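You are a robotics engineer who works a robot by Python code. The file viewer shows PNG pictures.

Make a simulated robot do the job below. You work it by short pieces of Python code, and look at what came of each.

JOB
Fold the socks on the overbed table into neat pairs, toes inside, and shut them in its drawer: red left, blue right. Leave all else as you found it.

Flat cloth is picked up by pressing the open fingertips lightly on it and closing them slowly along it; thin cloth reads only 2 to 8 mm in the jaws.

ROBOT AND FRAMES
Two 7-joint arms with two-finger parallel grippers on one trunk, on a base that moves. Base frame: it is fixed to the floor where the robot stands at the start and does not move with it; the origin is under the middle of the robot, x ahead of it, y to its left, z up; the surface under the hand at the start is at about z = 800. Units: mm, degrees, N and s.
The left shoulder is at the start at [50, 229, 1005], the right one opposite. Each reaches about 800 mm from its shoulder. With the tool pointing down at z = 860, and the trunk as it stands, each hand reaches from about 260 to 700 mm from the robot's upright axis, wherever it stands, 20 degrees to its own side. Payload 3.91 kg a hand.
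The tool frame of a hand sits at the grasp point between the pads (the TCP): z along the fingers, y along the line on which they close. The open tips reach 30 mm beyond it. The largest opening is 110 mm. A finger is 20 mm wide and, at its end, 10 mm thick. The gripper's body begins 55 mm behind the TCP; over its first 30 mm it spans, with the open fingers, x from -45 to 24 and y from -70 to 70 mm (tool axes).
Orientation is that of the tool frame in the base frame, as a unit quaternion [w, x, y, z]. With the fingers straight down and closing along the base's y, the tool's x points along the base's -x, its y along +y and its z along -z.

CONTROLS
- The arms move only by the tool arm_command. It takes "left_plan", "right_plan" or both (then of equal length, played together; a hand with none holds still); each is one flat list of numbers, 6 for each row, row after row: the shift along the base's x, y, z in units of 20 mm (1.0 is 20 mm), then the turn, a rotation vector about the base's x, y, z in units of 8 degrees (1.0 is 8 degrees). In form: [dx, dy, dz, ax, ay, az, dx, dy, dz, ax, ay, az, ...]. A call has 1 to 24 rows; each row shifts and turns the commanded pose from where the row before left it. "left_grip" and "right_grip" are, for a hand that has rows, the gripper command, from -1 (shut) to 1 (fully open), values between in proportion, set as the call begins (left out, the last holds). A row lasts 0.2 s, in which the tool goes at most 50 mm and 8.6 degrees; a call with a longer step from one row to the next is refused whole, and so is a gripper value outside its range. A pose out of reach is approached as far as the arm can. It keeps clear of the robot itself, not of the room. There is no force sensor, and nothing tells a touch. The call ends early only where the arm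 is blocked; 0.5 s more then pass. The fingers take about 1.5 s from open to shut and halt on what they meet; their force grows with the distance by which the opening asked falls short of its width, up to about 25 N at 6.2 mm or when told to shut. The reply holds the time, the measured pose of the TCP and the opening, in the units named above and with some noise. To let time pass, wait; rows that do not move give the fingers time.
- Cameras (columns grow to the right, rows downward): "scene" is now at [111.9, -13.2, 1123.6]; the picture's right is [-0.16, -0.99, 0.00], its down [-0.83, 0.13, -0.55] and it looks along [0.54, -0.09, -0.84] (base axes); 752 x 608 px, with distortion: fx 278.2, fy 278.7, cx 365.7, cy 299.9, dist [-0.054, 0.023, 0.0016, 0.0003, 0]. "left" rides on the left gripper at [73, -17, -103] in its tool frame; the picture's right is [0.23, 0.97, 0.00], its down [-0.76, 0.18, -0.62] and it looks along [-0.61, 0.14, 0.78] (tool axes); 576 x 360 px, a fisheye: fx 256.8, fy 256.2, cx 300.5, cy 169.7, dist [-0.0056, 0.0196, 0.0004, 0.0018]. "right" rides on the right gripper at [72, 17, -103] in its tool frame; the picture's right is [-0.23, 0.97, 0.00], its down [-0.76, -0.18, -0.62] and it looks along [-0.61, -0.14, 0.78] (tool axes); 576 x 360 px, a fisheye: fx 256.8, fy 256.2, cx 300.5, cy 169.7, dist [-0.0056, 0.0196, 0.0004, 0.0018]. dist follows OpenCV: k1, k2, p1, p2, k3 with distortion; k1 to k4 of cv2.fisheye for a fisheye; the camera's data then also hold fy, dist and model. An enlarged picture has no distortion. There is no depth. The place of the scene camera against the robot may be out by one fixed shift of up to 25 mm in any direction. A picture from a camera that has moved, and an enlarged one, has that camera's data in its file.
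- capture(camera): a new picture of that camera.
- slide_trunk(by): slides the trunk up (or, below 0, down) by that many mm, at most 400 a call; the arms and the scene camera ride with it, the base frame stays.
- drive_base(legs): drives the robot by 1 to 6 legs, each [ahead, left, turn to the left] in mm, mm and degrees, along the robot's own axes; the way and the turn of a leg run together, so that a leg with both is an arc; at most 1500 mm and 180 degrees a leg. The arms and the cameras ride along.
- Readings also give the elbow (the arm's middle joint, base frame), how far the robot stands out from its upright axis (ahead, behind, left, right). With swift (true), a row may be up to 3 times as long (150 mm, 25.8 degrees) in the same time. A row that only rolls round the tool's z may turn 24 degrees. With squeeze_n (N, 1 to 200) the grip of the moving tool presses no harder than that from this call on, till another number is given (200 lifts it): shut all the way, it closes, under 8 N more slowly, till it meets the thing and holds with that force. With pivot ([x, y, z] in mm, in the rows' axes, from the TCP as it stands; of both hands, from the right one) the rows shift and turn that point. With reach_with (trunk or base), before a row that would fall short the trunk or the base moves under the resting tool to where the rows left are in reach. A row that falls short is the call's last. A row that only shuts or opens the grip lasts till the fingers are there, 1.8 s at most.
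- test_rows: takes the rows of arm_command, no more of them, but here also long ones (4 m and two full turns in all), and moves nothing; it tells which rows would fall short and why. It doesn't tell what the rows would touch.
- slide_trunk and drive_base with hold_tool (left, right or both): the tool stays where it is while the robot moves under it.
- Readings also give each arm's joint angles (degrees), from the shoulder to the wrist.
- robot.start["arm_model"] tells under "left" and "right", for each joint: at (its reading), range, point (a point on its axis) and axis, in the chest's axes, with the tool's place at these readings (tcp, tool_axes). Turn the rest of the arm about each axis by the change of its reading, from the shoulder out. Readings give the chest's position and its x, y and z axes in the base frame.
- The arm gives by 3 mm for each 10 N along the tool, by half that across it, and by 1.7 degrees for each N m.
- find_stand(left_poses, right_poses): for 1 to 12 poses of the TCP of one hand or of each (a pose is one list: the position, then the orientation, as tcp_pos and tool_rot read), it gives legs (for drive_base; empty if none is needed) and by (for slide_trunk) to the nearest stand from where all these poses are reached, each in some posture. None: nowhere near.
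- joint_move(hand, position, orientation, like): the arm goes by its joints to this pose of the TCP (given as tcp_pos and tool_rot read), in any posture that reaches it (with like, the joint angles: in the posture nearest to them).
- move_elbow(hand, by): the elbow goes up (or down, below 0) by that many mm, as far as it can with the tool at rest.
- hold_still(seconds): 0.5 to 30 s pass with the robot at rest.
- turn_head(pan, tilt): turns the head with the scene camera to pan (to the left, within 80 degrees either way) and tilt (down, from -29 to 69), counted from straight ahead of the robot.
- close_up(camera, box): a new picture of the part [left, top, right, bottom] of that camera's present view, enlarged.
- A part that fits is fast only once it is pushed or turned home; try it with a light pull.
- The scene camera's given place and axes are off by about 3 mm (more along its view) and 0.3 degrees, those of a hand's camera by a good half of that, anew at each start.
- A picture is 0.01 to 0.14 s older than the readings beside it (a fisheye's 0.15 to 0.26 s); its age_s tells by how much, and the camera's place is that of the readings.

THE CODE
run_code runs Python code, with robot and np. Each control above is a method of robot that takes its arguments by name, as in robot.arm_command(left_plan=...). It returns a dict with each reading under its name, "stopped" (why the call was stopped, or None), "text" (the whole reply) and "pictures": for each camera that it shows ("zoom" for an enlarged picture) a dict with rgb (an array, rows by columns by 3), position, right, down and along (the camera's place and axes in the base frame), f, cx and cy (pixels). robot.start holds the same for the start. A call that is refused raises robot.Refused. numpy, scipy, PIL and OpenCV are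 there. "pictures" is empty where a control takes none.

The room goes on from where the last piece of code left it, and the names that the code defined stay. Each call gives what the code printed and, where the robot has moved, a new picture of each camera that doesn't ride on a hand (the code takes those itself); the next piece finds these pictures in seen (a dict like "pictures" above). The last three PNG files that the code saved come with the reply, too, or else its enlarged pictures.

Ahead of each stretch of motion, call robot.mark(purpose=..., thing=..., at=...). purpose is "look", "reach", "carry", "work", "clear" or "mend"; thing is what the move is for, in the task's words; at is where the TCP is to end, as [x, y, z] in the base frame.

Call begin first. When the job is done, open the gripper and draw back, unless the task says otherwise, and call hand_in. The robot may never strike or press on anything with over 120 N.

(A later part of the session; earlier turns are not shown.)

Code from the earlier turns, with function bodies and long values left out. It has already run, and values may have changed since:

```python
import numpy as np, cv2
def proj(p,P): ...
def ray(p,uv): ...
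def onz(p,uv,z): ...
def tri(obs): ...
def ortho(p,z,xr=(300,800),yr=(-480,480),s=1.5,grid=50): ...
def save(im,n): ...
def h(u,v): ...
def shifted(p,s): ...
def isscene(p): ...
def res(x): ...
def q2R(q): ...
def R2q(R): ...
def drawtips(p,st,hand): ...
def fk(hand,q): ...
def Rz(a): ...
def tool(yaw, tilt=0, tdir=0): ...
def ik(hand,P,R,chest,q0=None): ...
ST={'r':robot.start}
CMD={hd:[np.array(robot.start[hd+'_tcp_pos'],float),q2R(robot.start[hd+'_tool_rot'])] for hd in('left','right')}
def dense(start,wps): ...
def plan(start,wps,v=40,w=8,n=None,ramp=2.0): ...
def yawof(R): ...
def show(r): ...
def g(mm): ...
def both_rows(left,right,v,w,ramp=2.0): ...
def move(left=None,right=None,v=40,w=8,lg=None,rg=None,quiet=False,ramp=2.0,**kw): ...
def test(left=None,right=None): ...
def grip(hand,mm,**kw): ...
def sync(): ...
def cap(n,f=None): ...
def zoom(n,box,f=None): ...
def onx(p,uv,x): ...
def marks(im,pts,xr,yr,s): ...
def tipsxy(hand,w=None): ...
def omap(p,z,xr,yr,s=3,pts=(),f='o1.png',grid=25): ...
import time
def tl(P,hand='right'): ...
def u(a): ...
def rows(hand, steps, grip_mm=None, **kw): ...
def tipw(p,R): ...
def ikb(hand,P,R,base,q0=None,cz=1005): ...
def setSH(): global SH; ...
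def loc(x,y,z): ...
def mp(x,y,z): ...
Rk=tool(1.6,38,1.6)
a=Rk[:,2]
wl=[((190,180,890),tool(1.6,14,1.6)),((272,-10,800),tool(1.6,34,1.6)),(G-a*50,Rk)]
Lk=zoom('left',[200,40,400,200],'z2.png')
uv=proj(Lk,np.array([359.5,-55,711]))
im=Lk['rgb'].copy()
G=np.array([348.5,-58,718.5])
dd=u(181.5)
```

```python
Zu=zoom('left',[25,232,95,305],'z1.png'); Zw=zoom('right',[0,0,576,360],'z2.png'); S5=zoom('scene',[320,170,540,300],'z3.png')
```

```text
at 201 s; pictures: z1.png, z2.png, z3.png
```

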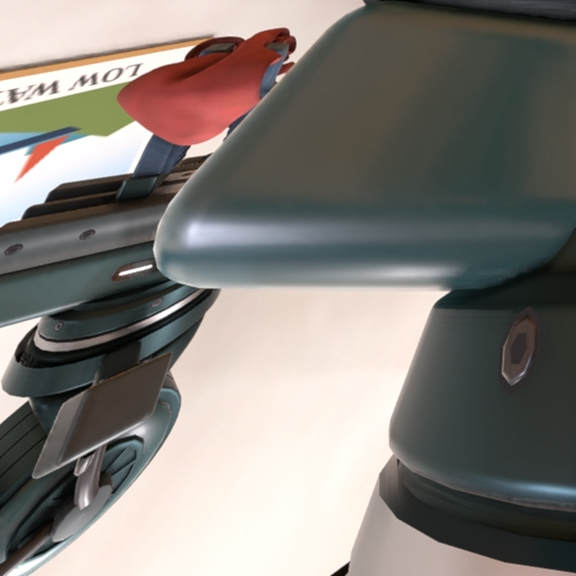

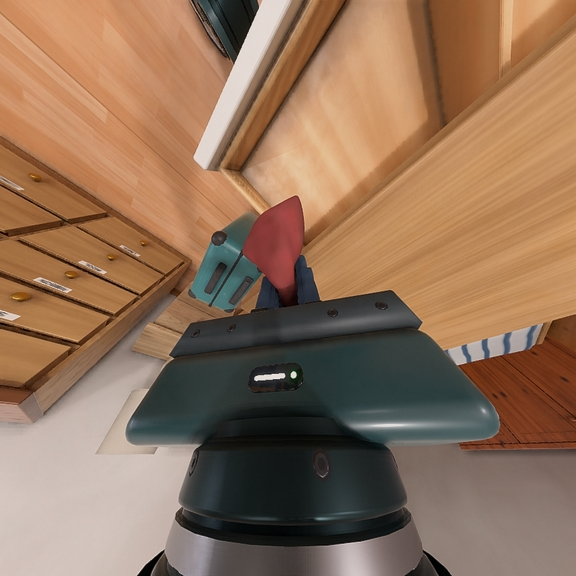

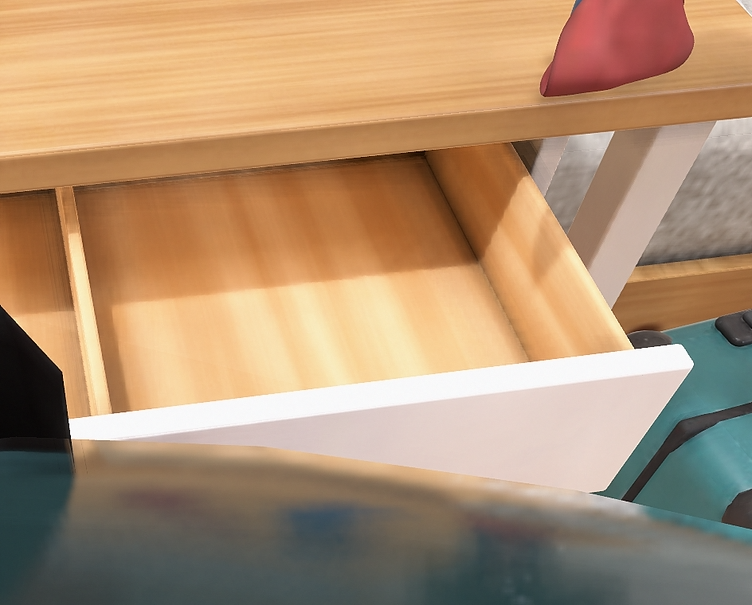

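```python
def ony(p,uv,y):
    D=ray(p,uv); return p['position']+D*(y-p['position'][1])/D[1]
print('panel corner outer',tri([(S5,(693,364)),(Zw,(193,160))]),'inner',tri([(S5,(681,344)),(Zw,(207,170))]))
print('panel top inner',onz(Zw,(207,170),772),onz(Zw,(303,0),772))
print('side wall top',onz(Zw,(222,168),762),onz(Zw,(255,208),762),onz(S5,(632,347),762),onz(S5,(510,145),762))
for z in(670,675,680,685,690):
    print(z,'front floor edge',onz(Zw,(240,170),z).round(),onz(Zw,(345,2),z).round(),'| right floor edge',onz(S5,(530,360),z).round(),onz(S5,(425,153),z).round(),'| divider foot',onz(Zw,(443,122),z).round(),onz(Zw,(430,5),z).round())
for z in(740,750,760): print('divider top',z,onz(S5,(100,412),z).round(),onz(S5,(65,190),z).round(),onz(Zw,(505,70),z).round(),onz(Zw,(506,5),z).round())
print('table edge',onz(Zw,(320,235),798),onz(Zw,(576,22),798))
omap(Zw,680,(150,450),(-380,50),2.5);
```

```text
panel corner outer (array([ 223.53348921, -351.74914347,  761.62350125]), [np.float64(0.4), np.float64(0.4)]) inner (array([ 237.85146343, -349.86642482,  761.15466568]), [np.float64(2.5), np.float64(2.5)])
panel top inner [ 242.86127041 -344.21715903  772.        ] [ 243.66448011 -202.60100633  772.        ]
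side wall top [ 250.79479808 -331.92213208  762.        ] [ 304.88714227 -335.03435101  762.        ] [ 238.2625788  -326.54535379  762.        ] [ 406.44883305 -321.74865854  762.        ]
670 front floor edge [ 247. -333.  670.] [ 241. -131.  670.] | right floor edge [ 315. -333.  670.] [ 530. -329.  670.] | divider foot [417. -63. 670.] [305. -62. 670.]
675 front floor edge [ 248. -332.  675.] [ 242. -134.  675.] | right floor edge [ 311. -330.  675.] [ 523. -326.  675.] | divider foot [415. -66. 675.] [305. -66. 675.]
680 front floor edge [ 249. -331.  680.] [ 243. -136.  680.] | right floor edge [ 307. -327.  680.] [ 516. -322.  680.] | divider foot [414. -70. 680.] [306. -69. 680.]
685 front floor edge [ 250. -330.  685.] [ 245. -138.  685.] | right floor edge [ 303. -324.  685.] [ 510. -319.  685.] | divider foot [412. -73. 685.] [306. -73. 685.]
690 front floor edge [ 251. -329.  690.] [ 246. -141.  690.] | right floor edge [ 298. -320.  690.] [ 503. -316.  690.] | divider foot [410. -77. 690.] [306. -76. 690.]
divider top 740 [250. -57. 740.] [429. -53. 740.] [394. -61. 740.] [351. -63. 740.]
divider top 750 [242. -56. 750.] [416. -53. 750.] [391. -70. 750.] [349. -72. 750.]
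divider top 760 [233. -56. 760.] [402. -52. 760.] [387. -79. 760.] [348. -81. 760.]
table edge [ 383.91271266 -286.11332319  798.        ] [381.16147104 -79.65832253 798.        ]
at 201 s; pictures: o1.png
```

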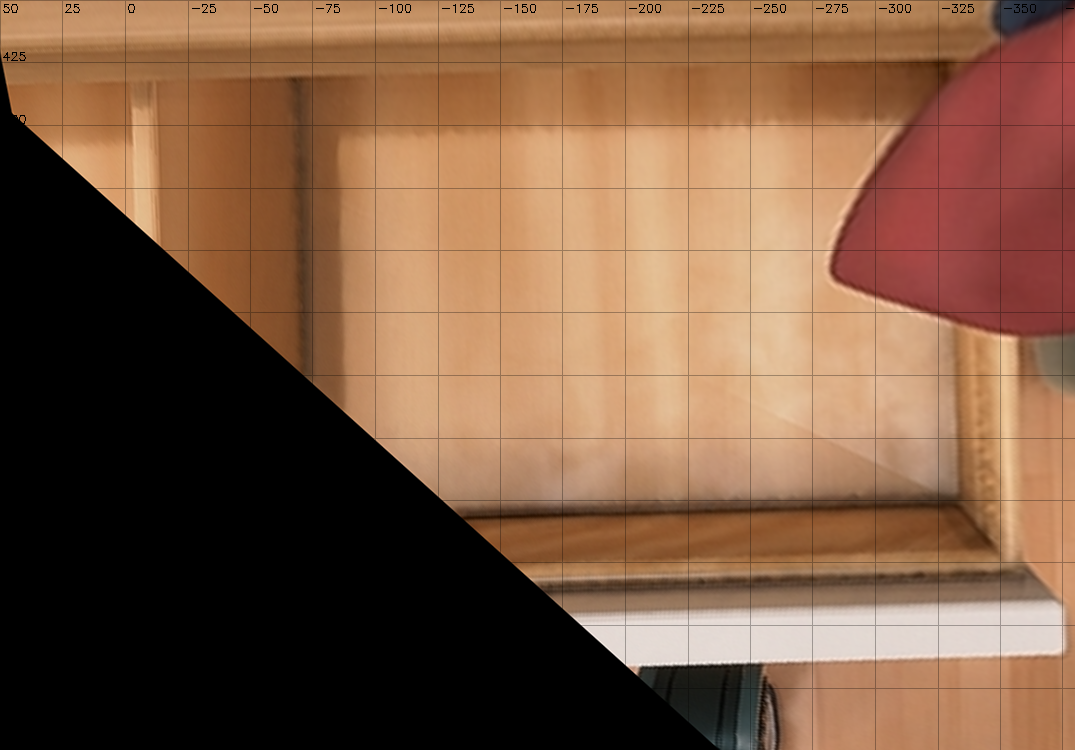

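```python
Sh=zoom('scene',[470,10,600,130],'z1.png')
def drawtool(p,hand,pts,col=(0,255,0)):
    im=p['rgb'].copy(); R=q2R(ST['r'][hand+'_tool_rot']); t=np.array(ST['r'][hand+'_tcp_pos'])
    for q in pts:
        uv=proj(p,t+R@np.array(q,float)); cv2.drawMarker(im,tuple(uv.round().astype(int).tolist()),col,cv2.MARKER_CROSS,10,1)
    return im
pts=[(72,17,-103),(72,17,-83),(92,17,-103),(24,70,-55),(24,-70,-55),(-45,70,-55),(-45,-70,-55)]
save(drawtool(Sh,'right',pts),'z1.png'); save(drawtool(Zu,'right',pts),'z2.png')
test(left=[(G+dd*205,Rk)])
```

```text
every row is in reach
at 201 s; pictures: scene, z1.png, z2.png
```

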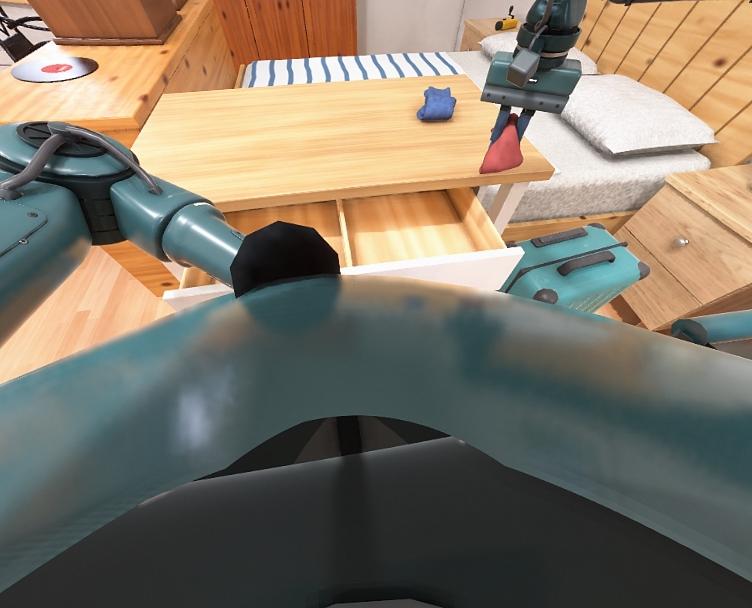

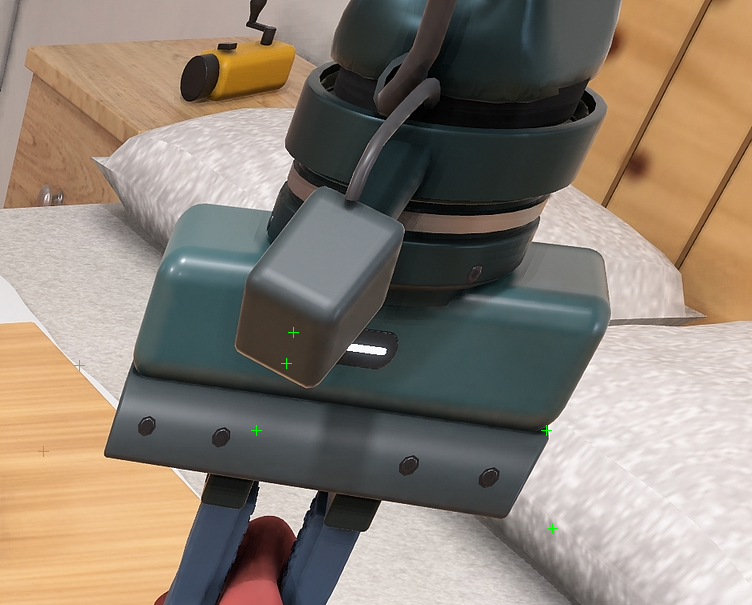

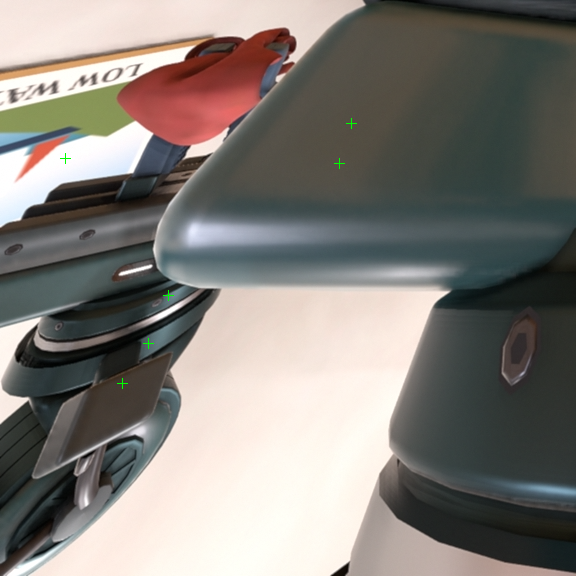

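```python
r=move(left=[(G+dd*205,Rk)],v=14)
KO=G+dd*205
robot.mark(purpose='clear',thing='drawer knob',at=[105,300,900])
grip('left',60)
wl=[(KO-a*42,Rk),((108,70,810),tool(1.6,28,1.6)),((105,300,900),tool(1.6,5,1.6))]
test(left=wl)
r=move(left=wl,v=36)
wr=[((335,-130,890),tool(-10)),((298,85,865),tool(1.5))]
test(right=wr+[((298,85,702),tool(1.5))])
robot.mark(purpose='carry',thing='red pair',at=[298,85,702])
r=move(right=wr,v=32)
Zw=zoom('right',[0,0,576,360],'z2.png'); R5=cap('right','r.png'); S5=zoom('scene',[130,100,540,330],'z3.png')
```

```text
left [144.8, -61.9, 716.8] err [ 1.2  1.5 -1.7] rot err 0.5 grip 29.0 q [84, -3, -116, 124, -138, 99, -45]
right [368.8, -328.4, 879.5] err [ 0.6 -0.3 -0.7] rot err 0.2 grip 15.8 q [114, 49, -114, 86, -74, 86, -117]
t 201.7 stopped None base [-152.6, -38.1, 1.4] chest [-153.1, -40.0, 1002.7]
left grip 60.3 [143.8, -63.3, 717.8] t 202.5 None
left hand would fall short: row 3, 4, 5, 6, 7, 8, 9, 10, 11, 12, 13, 14, 15, 16, 17, 18, 19, 20, 21, 22, 23, 24 (row 3: the arm would meet the robot's body; short by 19.0 mm and 0.0 degrees; another posture of the arm reaches the last pose; with reach_with the robot looks for a place from which the rows are in reach)
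left [127.1, -63.7, 739.8] err [  22.1 -363.7 -160.2] rot err 33.2 grip 60.3 q [89, -6, -114, 128, -132, 100, -41]
right [368.6, -328.7, 879.7] err [ 0.4 -0.6 -0.5] rot err 0.1 grip 15.8 q [114, 49, -114, 85, -74, 86, -117]
t 203.4 stopped None base [-152.6, -38.1, 1.4] chest [-153.4, -39.1, 1002.4]
right hand would fall short: row 16, 17 (row 16: the arm would meet the other arm; short by 5.0 mm and 0.0 degrees; another posture of the arm reaches the last pose; with reach_with the robot looks for a place from which the rows are in reach)
left [127.1, -63.8, 739.6] err [  22.1 -363.8 -160.4] rot err 33.2 grip 60.3 q [89, -6, -114, 128, -132, 100, -41]
right [302.9, 62.0, 867.2] err [  4.9 -23.    2.2] rot err 1.2 grip 15.6 q [108, -4, -104, 70, -68, 82, -108]
t 207.1 stopped None base [-152.6, -38.1, 1.4] chest [-153.4, -39.1, 1002.7]
at 207 s; pictures: scene, z2.png, r.png, z3.png
```

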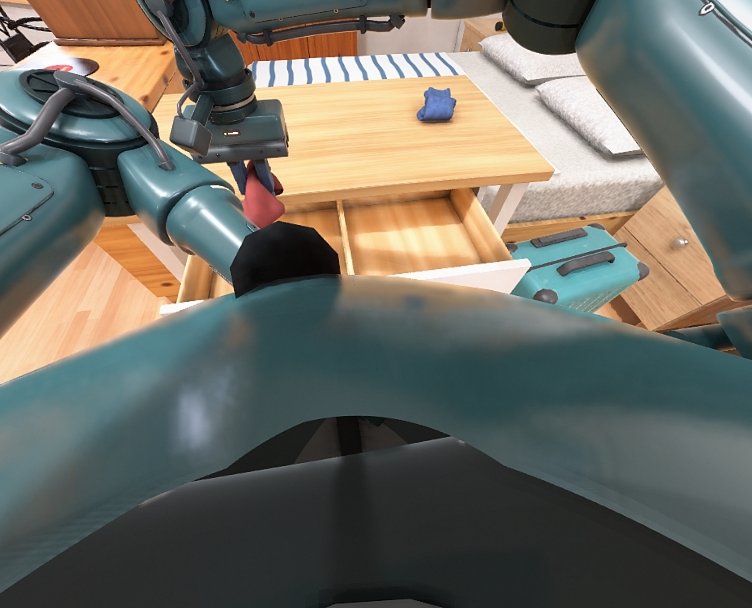

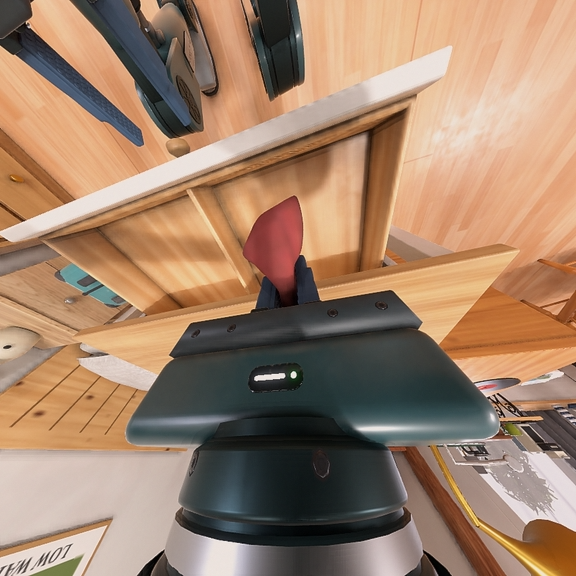

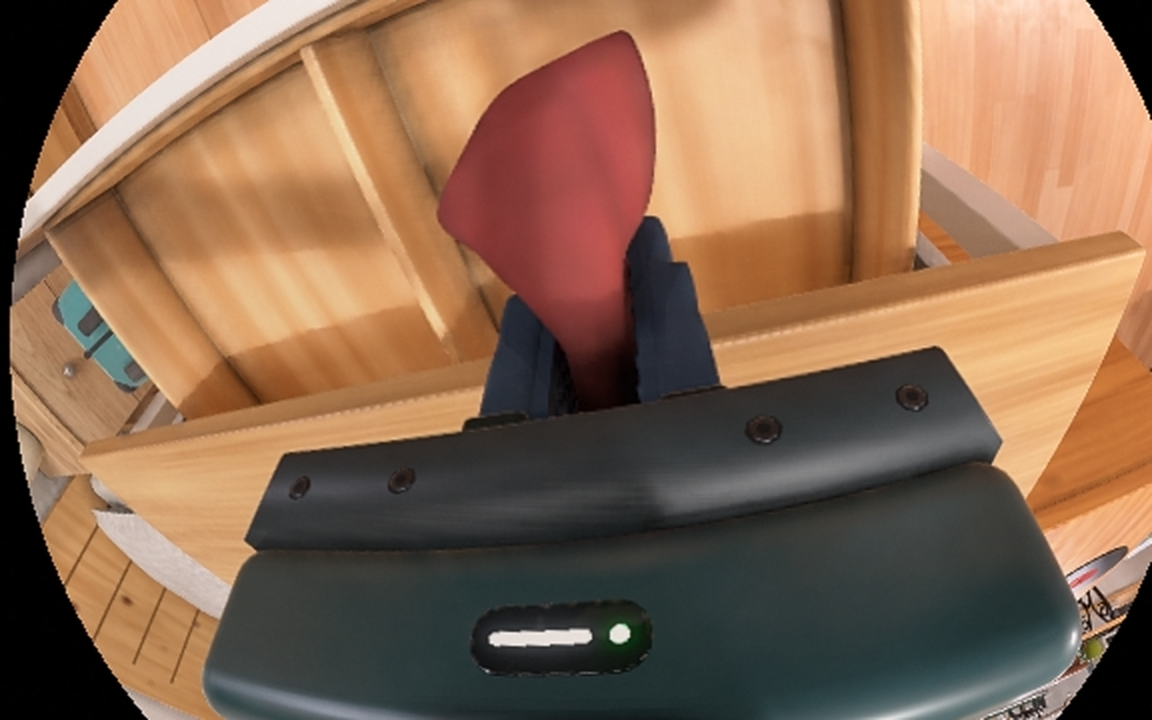

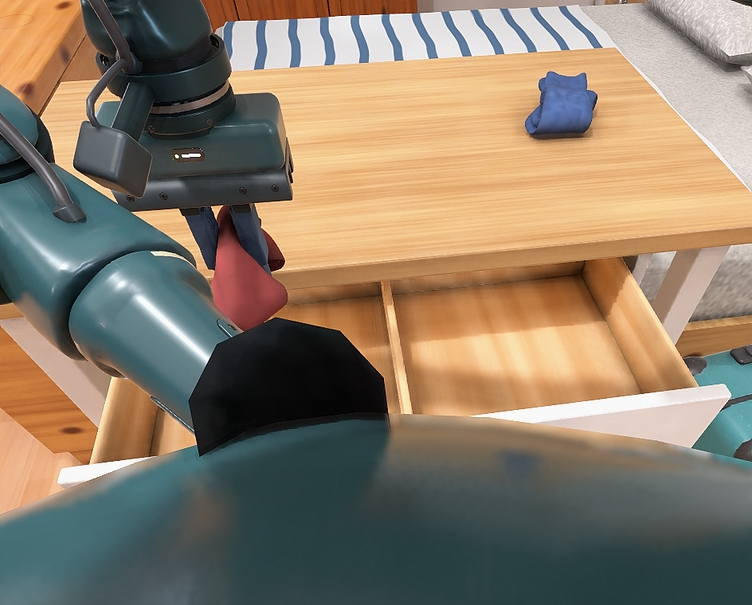

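```python
sync(); print(ST['r']['left_elbow'],ST['r']['right_elbow'])
_move=move
def move(*a,**k):
    r=_move(*a,**k)
    for hd in CMD:
        if k.get(hd) and np.linalg.norm(np.array(r[hd+'_tcp_pos'])-CMD[hd][0])>9:
            print(r['text']); sync(); raise RuntimeError('fell short')
    return r
for wl in ([((128,-64,772),tool(1.6,24,1.6)),((118,60,812),tool(1.6,20,1.6)),((105,300,900),tool(1.6,5,1.6))],
           [((130,-64,765),tool(1.6,33,1.6)),((120,40,785),tool(1.6,30,1.6)),((100,180,840),tool(1.6,20,1.6)),((100,310,900),tool(1.6,5,1.6))],
           [((128,-64,765),tool(1.6,30,1.6)),((110,40,780),tool(1.6,22,1.6)),((85,180,830),tool(1.6,12,1.6)),((100,310,900),tool(1.6,5,1.6))]):
    test(left=wl)
```

```text
[200.9, 145.3, 989.9] [196.8, -212.1, 1092.9]
left hand would fall short: row 10, 11, 12, 13, 14, 15, 16, 17, 18, 19, 20, 21, 22, 23, 24 (row 10: joint 4 at its end (1 is at the shoulder); short by 10.0 mm and 0.0 degrees; another posture of the arm reaches the last pose; with reach_with the robot looks for a place from which the rows are in reach)
left hand would fall short: row 7, 8, 9, 10, 11, 12, 13, 14, 15, 16, 17, 18, 19, 20, 21, 22, 23, 24 (row 7: joint 4 at its end (1 is at the shoulder); short by 4.0 mm and 0.0 degrees; another posture of the arm reaches the last pose; with reach_with the robot looks for a place from which the rows are in reach)
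left hand would fall short: row 8, 9, 10, 11, 12, 13, 14, 15, 16, 17, 18, 19, 20, 21, 22, 23 (row 8: joint 4 at its end (1 is at the shoulder); short by 8.0 mm and 0.0 degrees; another posture of the arm reaches the last pose; with reach_with the robot looks for a place from which the rows are in reach)
at 207 s; pictures: scene
```

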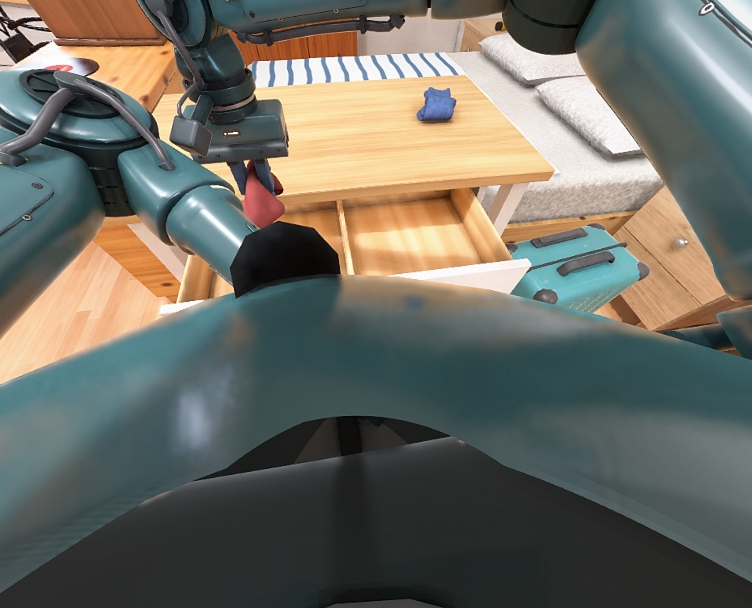

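```python
cands=[[((128,-64,768),tool(1.6,14,1.6)),((128,30,765),tool(1.6,4,1.6)),((125,180,780),tool(1.6,0,1.6)),((110,320,880),tool(1.6,0,1.6))],
       [((130,-64,768),tool(1.6,20,1.6)),((130,20,755),tool(1.6,8,1.6)),((128,160,755),tool(1.6,2,1.6)),((120,280,820),tool(1.6,0,1.6)),((110,330,890),tool(1.6,0,1.6))],
      ]
for wl in cands: test(left=wl)
```

```text
every row is in reach
every row is in reach
at 207 s; pictures: scene
```

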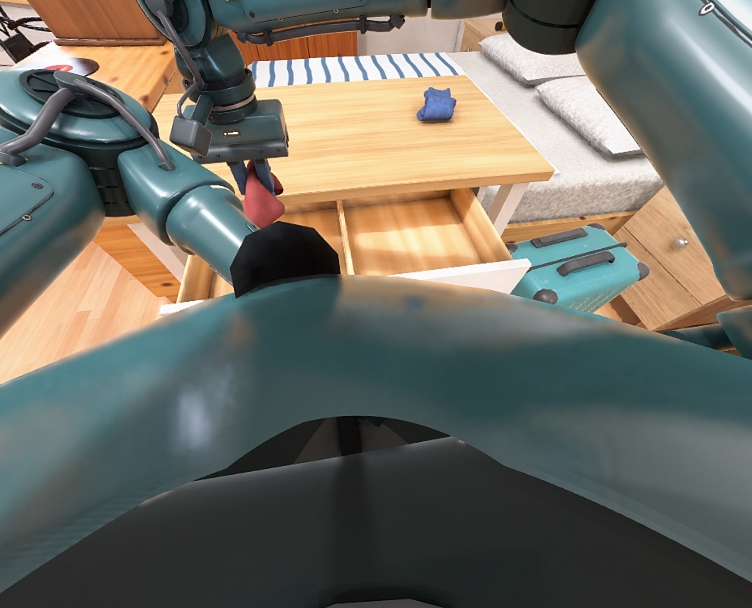

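```python
robot.mark(purpose='clear',thing='drawer knob',at=[110,320,880])
r=move(left=cands[0],v=34)
Rp=tool(1.5)
wr=[((298,80,835),Rp),((297,82,712),Rp)]
test(right=wr)
R5=cap('right','r.png')
omap(R5,798,(150,450),(-100,280),2.5,f='o1.png'); omap(R5,670,(150,450),(-100,280),2.5,f='o2.png');
```

```text
left [111.2, 321.4, 878.9] err [ 1.2  1.4 -1.1] rot err 0.4 grip 60.3 q [102, 94, -86, 136, -79, 102, -137]
right [304.0, 61.6, 867.9] err [ 1.1 -0.4  0.7] rot err 0.2 grip 15.6 q [108, -4, -104, 71, -68, 82, -108]
t 211.0 stopped None base [-152.6, -38.1, 1.4] chest [-153.3, -39.1, 1002.7]
every row is in reach
at 211 s; pictures: scene, r.png, o1.png, o2.png
```

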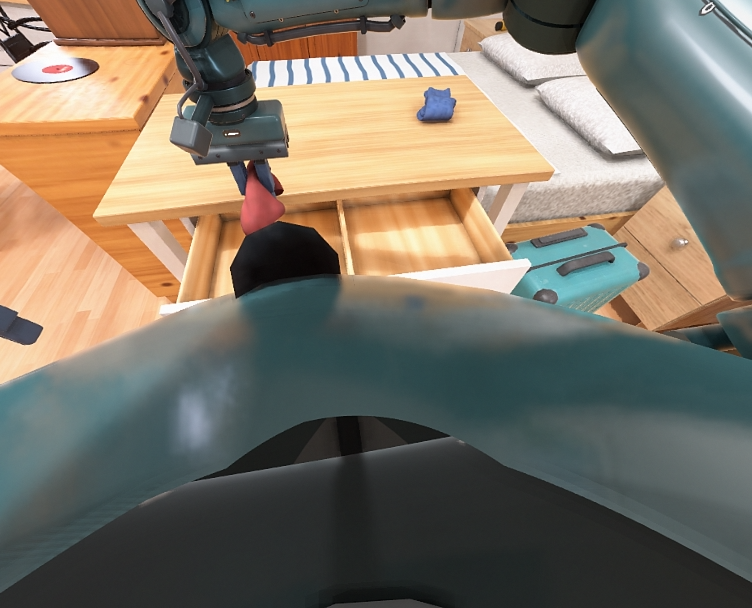

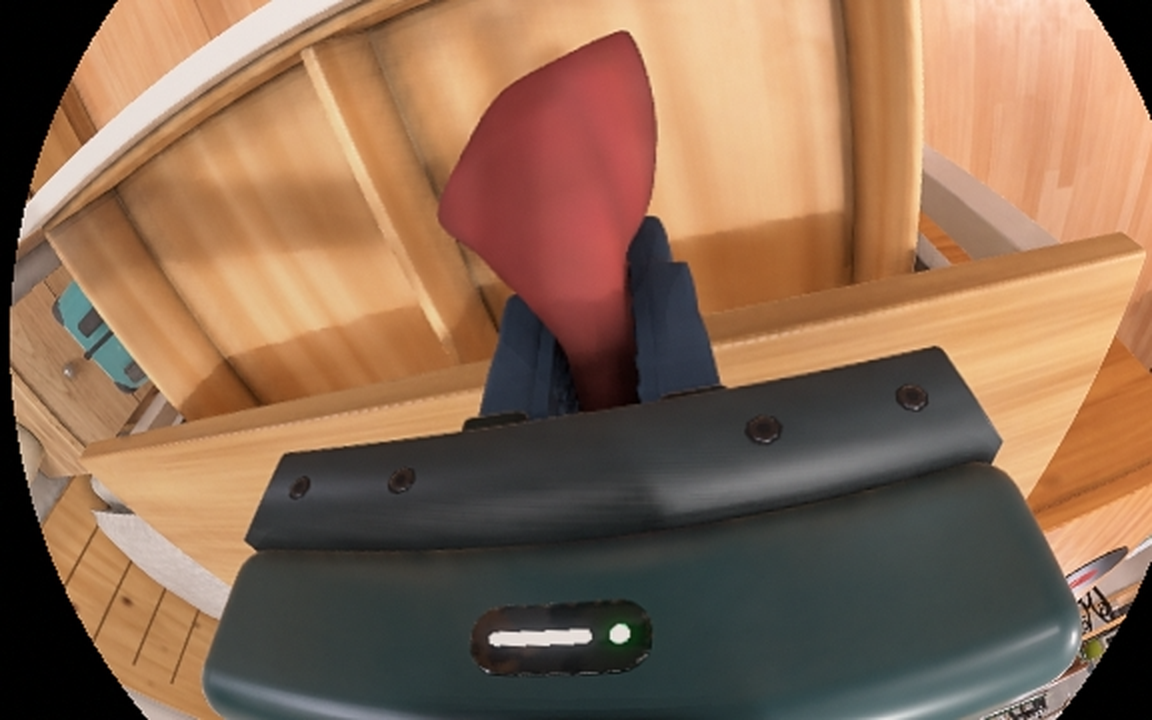

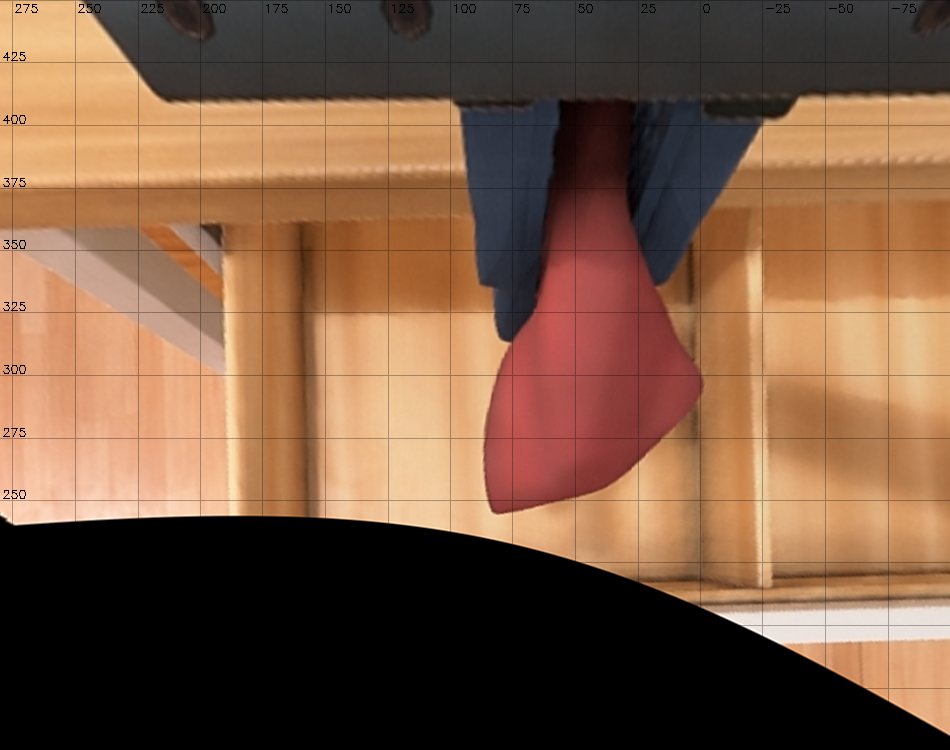

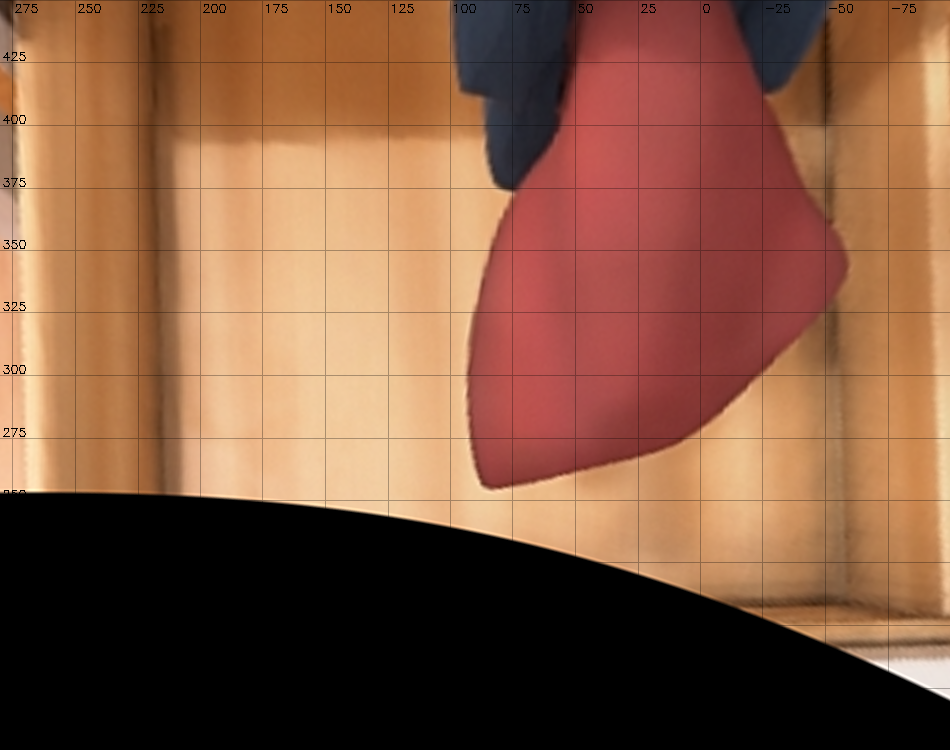

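```python
robot.mark(purpose='carry',thing='red pair',at=[297,82,703])
r=move(right=[((298,78,835),Rp),((297,82,740),Rp),((297,82,705),Rp)],v=20)
R5=cap('right','r.png'); Zw=zoom('right',[0,0,576,360],'z2.png'); Zl=zoom('left',[0,60,200,260],'z3.png')
```

```text
left [111.1, 321.2, 878.7] err [ 1.1  1.2 -1.3] rot err 0.3 grip 60.3 q [102, 94, -86, 136, -79, 102, -137]
right [296.1, 82.9, 706.6] err [-0.9  0.9  1.6] rot err 0.1 grip 15.6 q [91, -11, -113, 65, -79, 69, -107]
t 213.4 stopped None base [-152.6, -38.1, 1.4] chest [-153.4, -39.1, 1002.7]
at 214 s; pictures: scene, r.png, z2.png, z3.png
```

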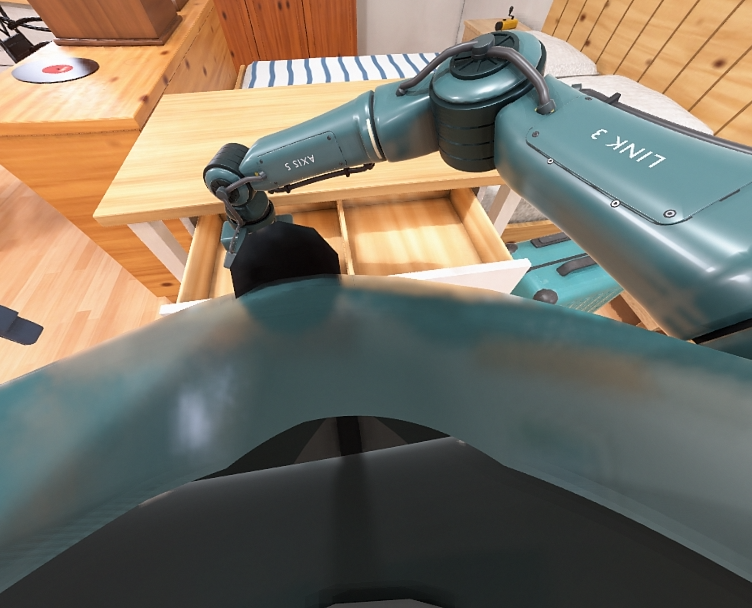

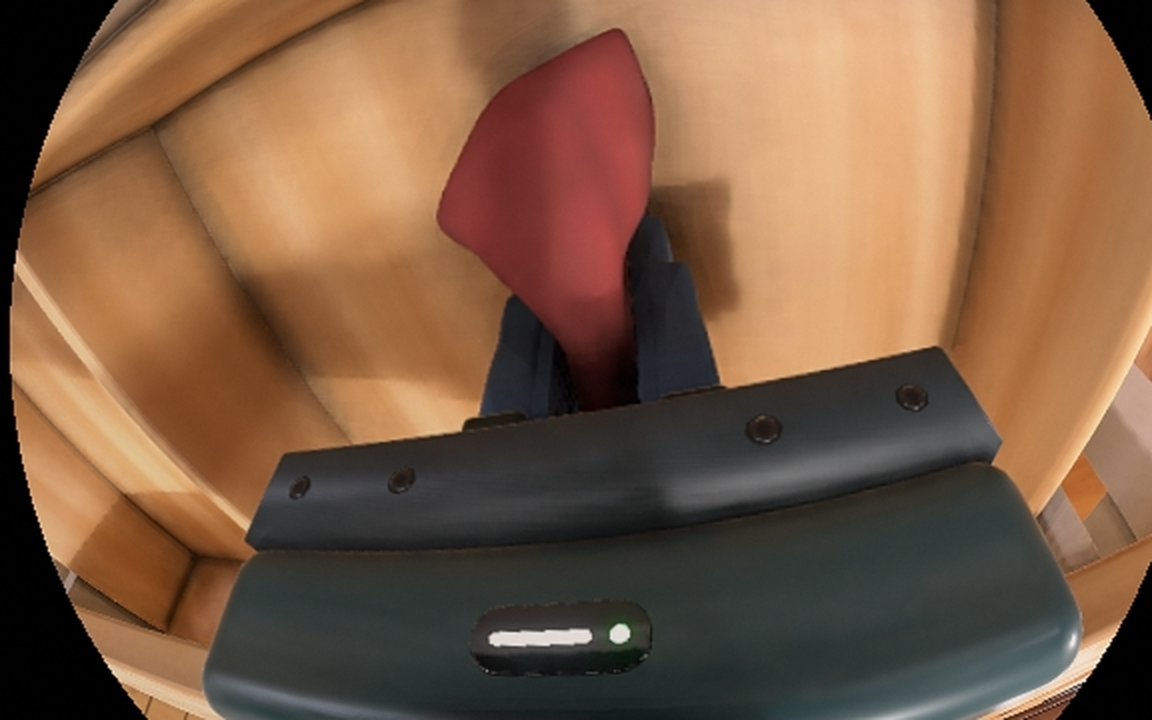

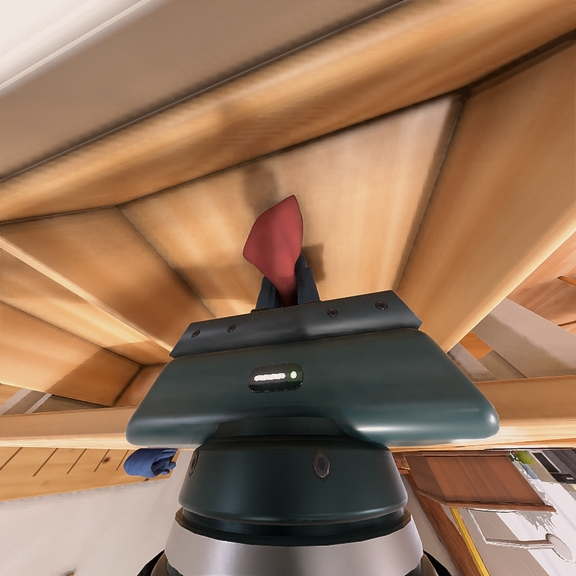

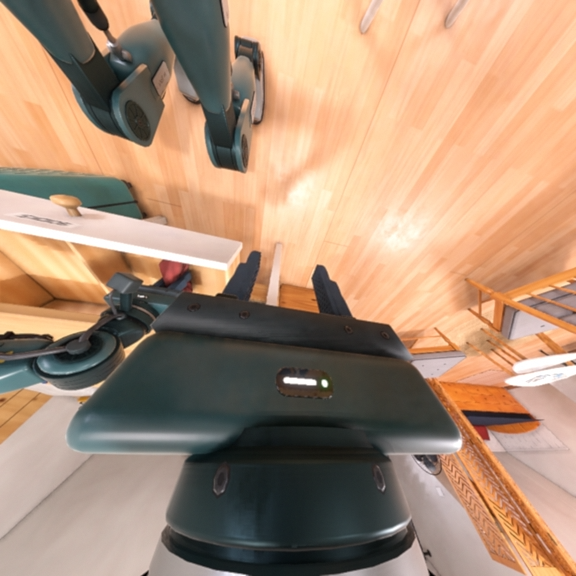

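```python
for z in(664,667,670,673,676):
    A_=onz(Zw,(462,99),z); B_=onz(Zw,(120,207),z); print(z,A_.round(1),B_.round(1),np.linalg.norm(A_-B_).round(1))
```

```text
664 [205.7 216.5 664. ] [210.7 -60.2 664. ] 276.7
667 [206.1 214.1 667. ] [210.9 -56.9 667. ] 271.0
670 [206.5 211.6 670. ] [211.2 -53.7 670. ] 265.3
673 [206.9 209.1 673. ] [211.5 -50.4 673. ] 259.6
676 [207.2 206.6 676. ] [211.7 -47.2 676. ] 253.8
at 214 s; pictures: none, as the robot has not moved
```

```python
r=move(right=[((297,82,700),Rp)],v=8,quiet=True)
robot.mark(purpose='clear',thing='red pair',at=[297,82,760])
grip('right',100,squeeze_n=20)
r=move(right=[((297,82,752),Rp)],v=20)
Zb=zoom('right',[180,20,440,220],'z2.png'); omap(cap('right'),685,(200,400),(-20,180),4);
```

```text
right grip 99.7 [298.0, 81.9, 703.6] t 216.4 None
left [111.2, 321.2, 879.1] err [ 1.2  1.2 -0.9] rot err 0.3 grip 60.3 q [102, 94, -85, 136, -78, 103, -137]
right [296.8, 82.6, 754.7] err [-0.2  0.6  2.7] rot err 0.1 grip 99.8 q [97, -9, -111, 68, -74, 72, -106]
t 217.8 stopped None base [-152.6, -38.1, 1.4] chest [-153.8, -39.6, 997.4]
at 218 s; pictures: scene, z2.png, o1.png
```

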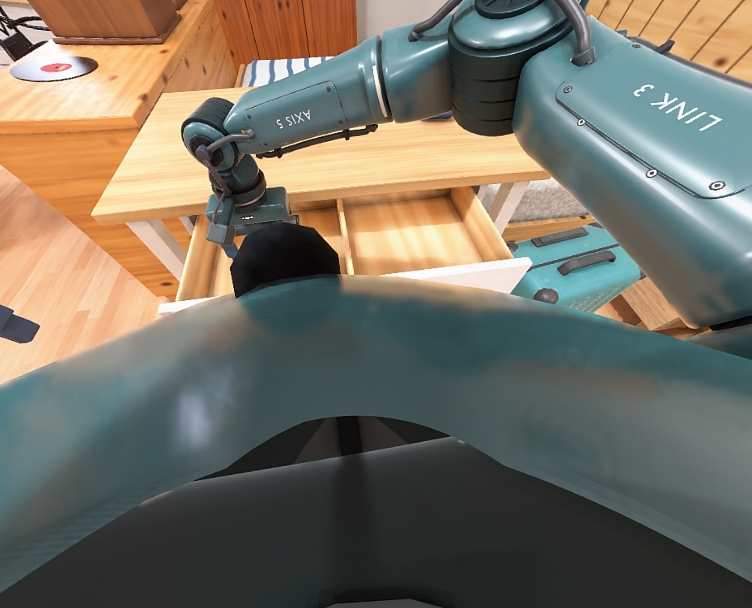

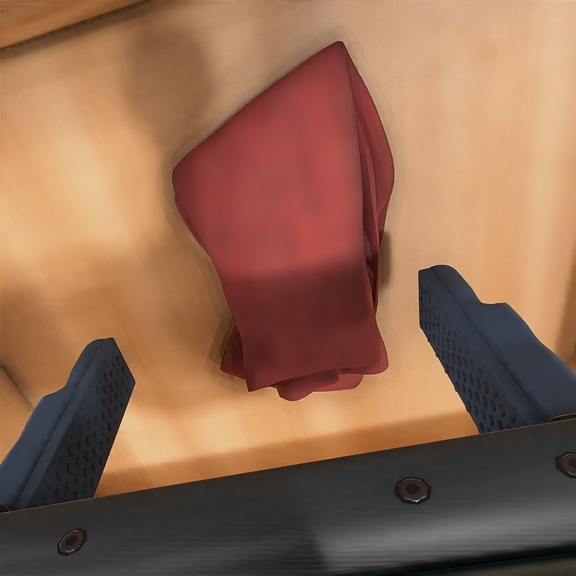

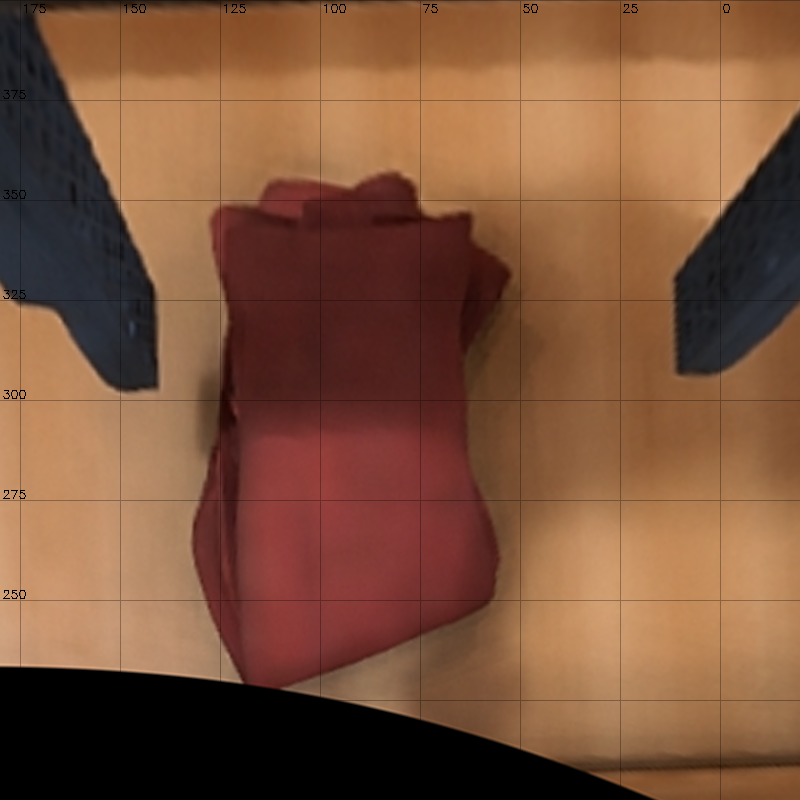

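```python
B=np.array([155,4,0]); Rb=tool(-17)
up=[((297,75,850),Rp),((380,-120,895),tool(-8)),(np.array((655,-308,885))-B,Rb)]
test(right=up+[(np.array((655,-308,829))-B,Rb)])
test(right=up+[(np.array((400,-220,885))-B,tool(-3)),(np.array((297,-197,850))-B,Rp),(np.array((297,-197,702))-B,Rp)])
test(right=up+[(np.array((297,-197,860))-B,Rp),(np.array((150,-150,850))-B,Rp),(np.array((150,-130,765))-B,Rp)])
Zl=zoom('left',[110,120,220,200],'z3.png')
```

```text
every row is in reach
every row is in reach
right hand would fall short: row 20, 21, 22, 23, 24 (row 20: joint 4 at its end (1 is at the shoulder); short by 42.0 mm and 0.0 degrees; no clear posture reaches the last pose from here; it does with the base -100.0 mm ahead and 0.0 to the left; with reach_with the robot looks for a place from which the rows are in reach)
at 218 s; pictures: scene, z3.png
```

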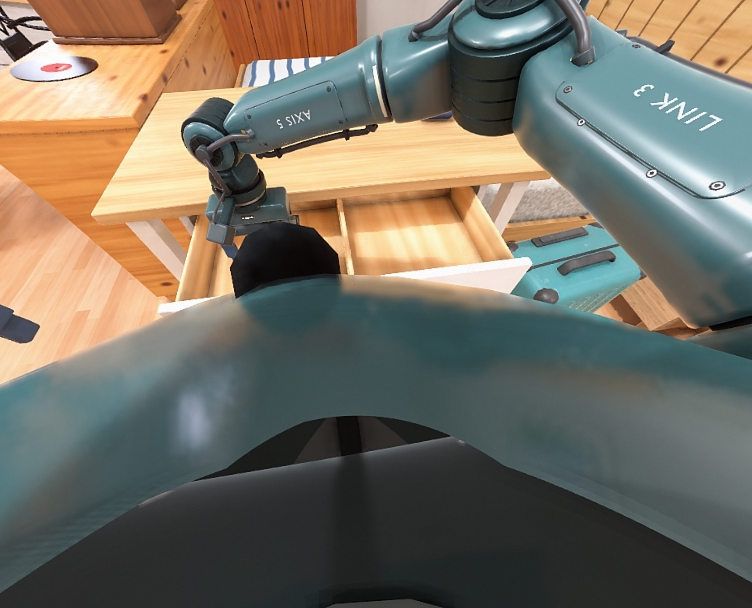

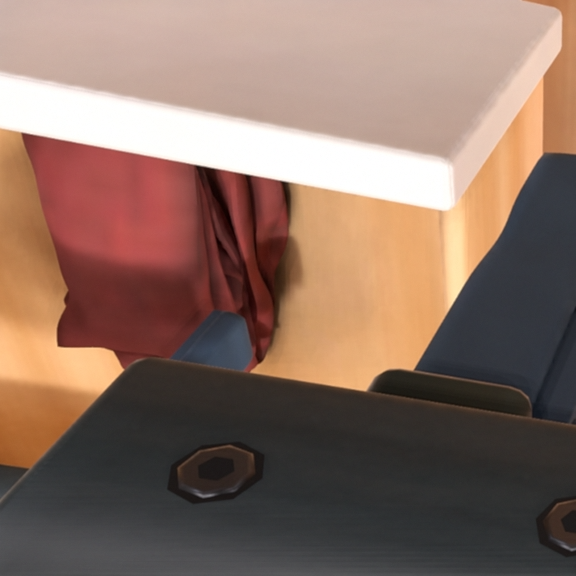

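```python
robot.mark(purpose='reach',thing='blue pair',at=[655,-308,829])
r=move(right=up,v=38,rg=106)
Sd=zoom('scene',[150,150,550,320],'z1.png')
r=robot.drive_base(legs=[[155,0,0]]); ST['r']=r; sync(); show(r); setSH()
Zb=zoom('right',[180,30,440,220],'z2.png')
omap(cap('right'),812,(560,760),(-420,-200),4,tipsxy('right'));
```

```text
left [111.1, 321.2, 878.7] err [ 1.1  1.2 -1.3] rot err 0.4 grip 60.3 q [102, 94, -86, 136, -79, 102, -137]
right [501.1, -311.6, 886.3] err [1.1 0.4 1.3] rot err 0.1 grip 106.0 q [101, 17, -108, 25, -72, 93, -155]
t 221.6 stopped None base [-152.6, -38.1, 1.4] chest [-153.8, -39.2, 1003.5]
left [264.1, 325.1, 878.6] err [0. 0. 0.] rot err 0.0 grip 60.3 q [102, 94, -86, 136, -79, 102, -137]
right [654.1, -307.4, 885.9] err [0. 0. 0.] rot err 0.0 grip 106.0 q [101, 18, -108, 25, -72, 93, -155]
t 223.4 stopped None base [2.6, -34.6, 1.4] chest [-1.2, -35.9, 1004.3]
at 223 s; pictures: scene, z1.png, z2.png, o1.png
```

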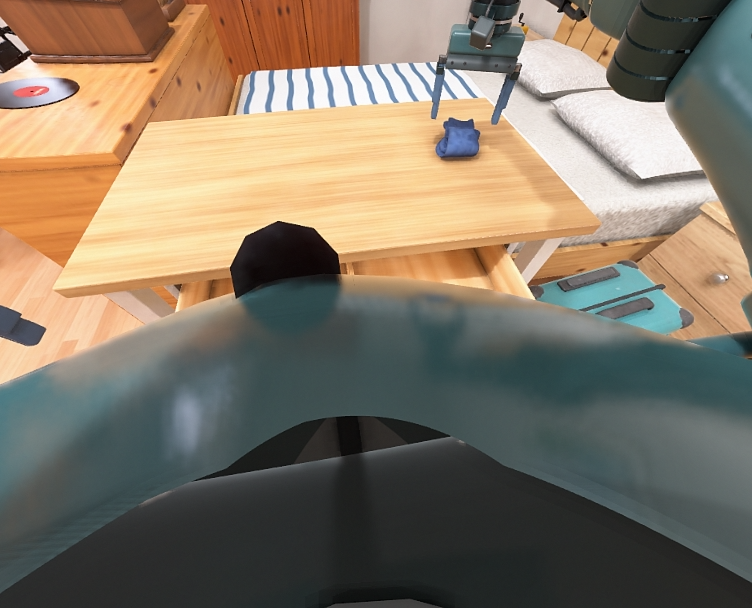

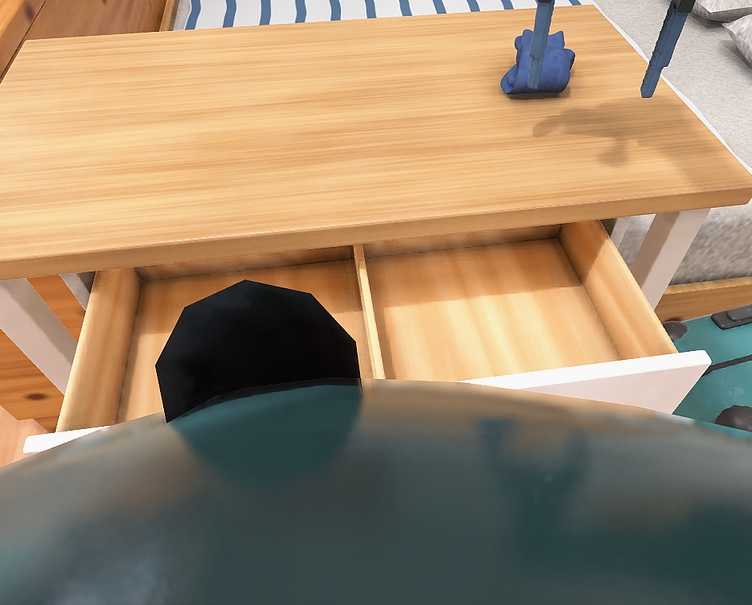

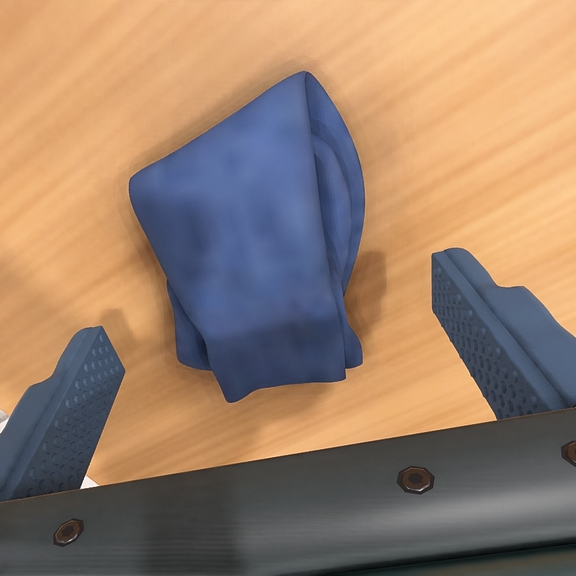

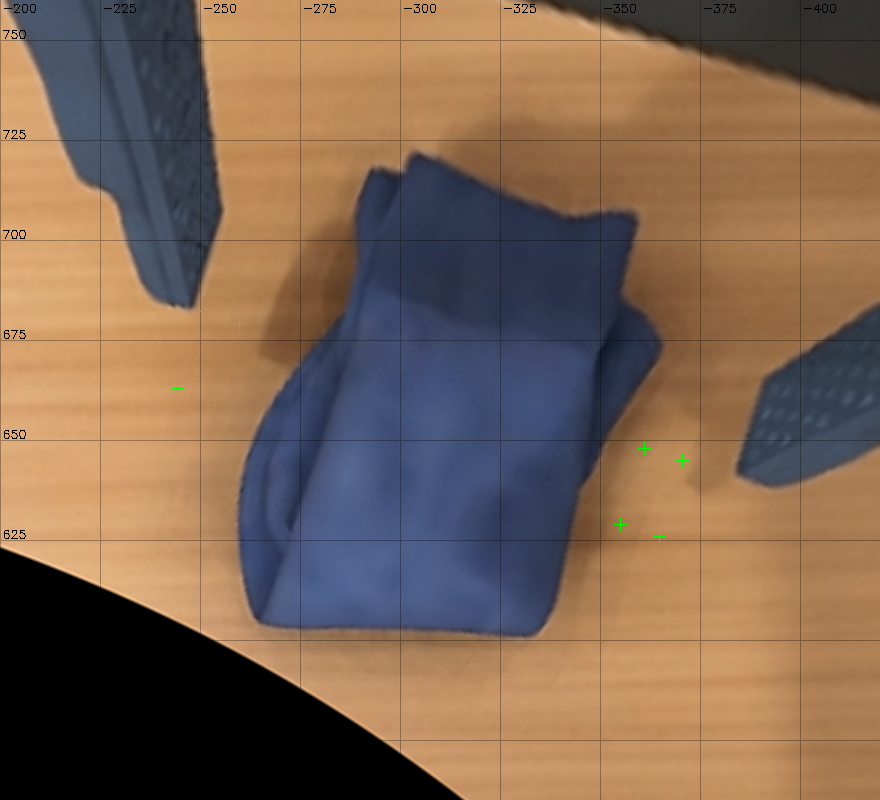

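```python
r=move(right=[((651,-309,860),tool(-18)),((651,-309,829),tool(-18))],v=14)
grip('right',60,squeeze_n=20)
r=robot.arm_command(right_plan=[0]*6,right_grip=-1,squeeze_n=5); show(r)
Zs=zoom('scene',[400,70,540,180],'z1.png')
robot.mark(purpose='carry',thing='blue pair',at=[640,-305,885])
r=move(right=[((650,-309,852),tool(-18)),((640,-305,885),tool(-17))],v=12)
time.sleep(0.5)
Zb=zoom('right',[180,30,440,220],'z2.png'); Zs=zoom('scene',[400,60,540,180],'z3.png')
```

```text
left [264.5, 325.2, 878.7] err [0.4 0.1 0.1] rot err 0.2 grip 60.3 q [102, 94, -86, 136, -79, 102, -137]
right [651.2, -310.2, 830.9] err [ 0.2 -1.2  1.9] rot err 0.2 grip 106.0 q [96, 21, -108, 32, -73, 87, -151]
t 224.9 stopped None base [3.1, -34.6, 1.4] chest [-0.8, -35.8, 1004.4]
right grip 58.9 [650.8, -310.7, 830.9] t 226.7 None
left [264.5, 325.2, 878.7] err [0.4 0.1 0.1] rot err 0.2 grip 60.3 q [102, 94, -86, 136, -79, 102, -137]
right [651.1, -310.1, 830.9] err [ 0.1 -1.1  1.9] rot err 0.1 grip 19.8 q [96, 21, -108, 32, -73, 87, -151]
t 230.8 stopped None base [3.1, -34.6, 1.4] chest [-0.8, -35.8, 1004.3]
left [264.6, 325.2, 878.6] err [0.5 0.1 0. ] rot err 0.2 grip 60.3 q [102, 94, -86, 136, -79, 102, -137]
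right [639.7, -305.1, 885.7] err [-0.3 -0.1  0.7] rot err 0.3 grip 17.4 q [103, 24, -108, 39, -73, 91, -148]
t 232.7 stopped None base [3.1, -34.6, 1.4] chest [-0.1, -36.1, 1003.8]
at 233 s; pictures: scene, z1.png, z2.png, z3.png
```

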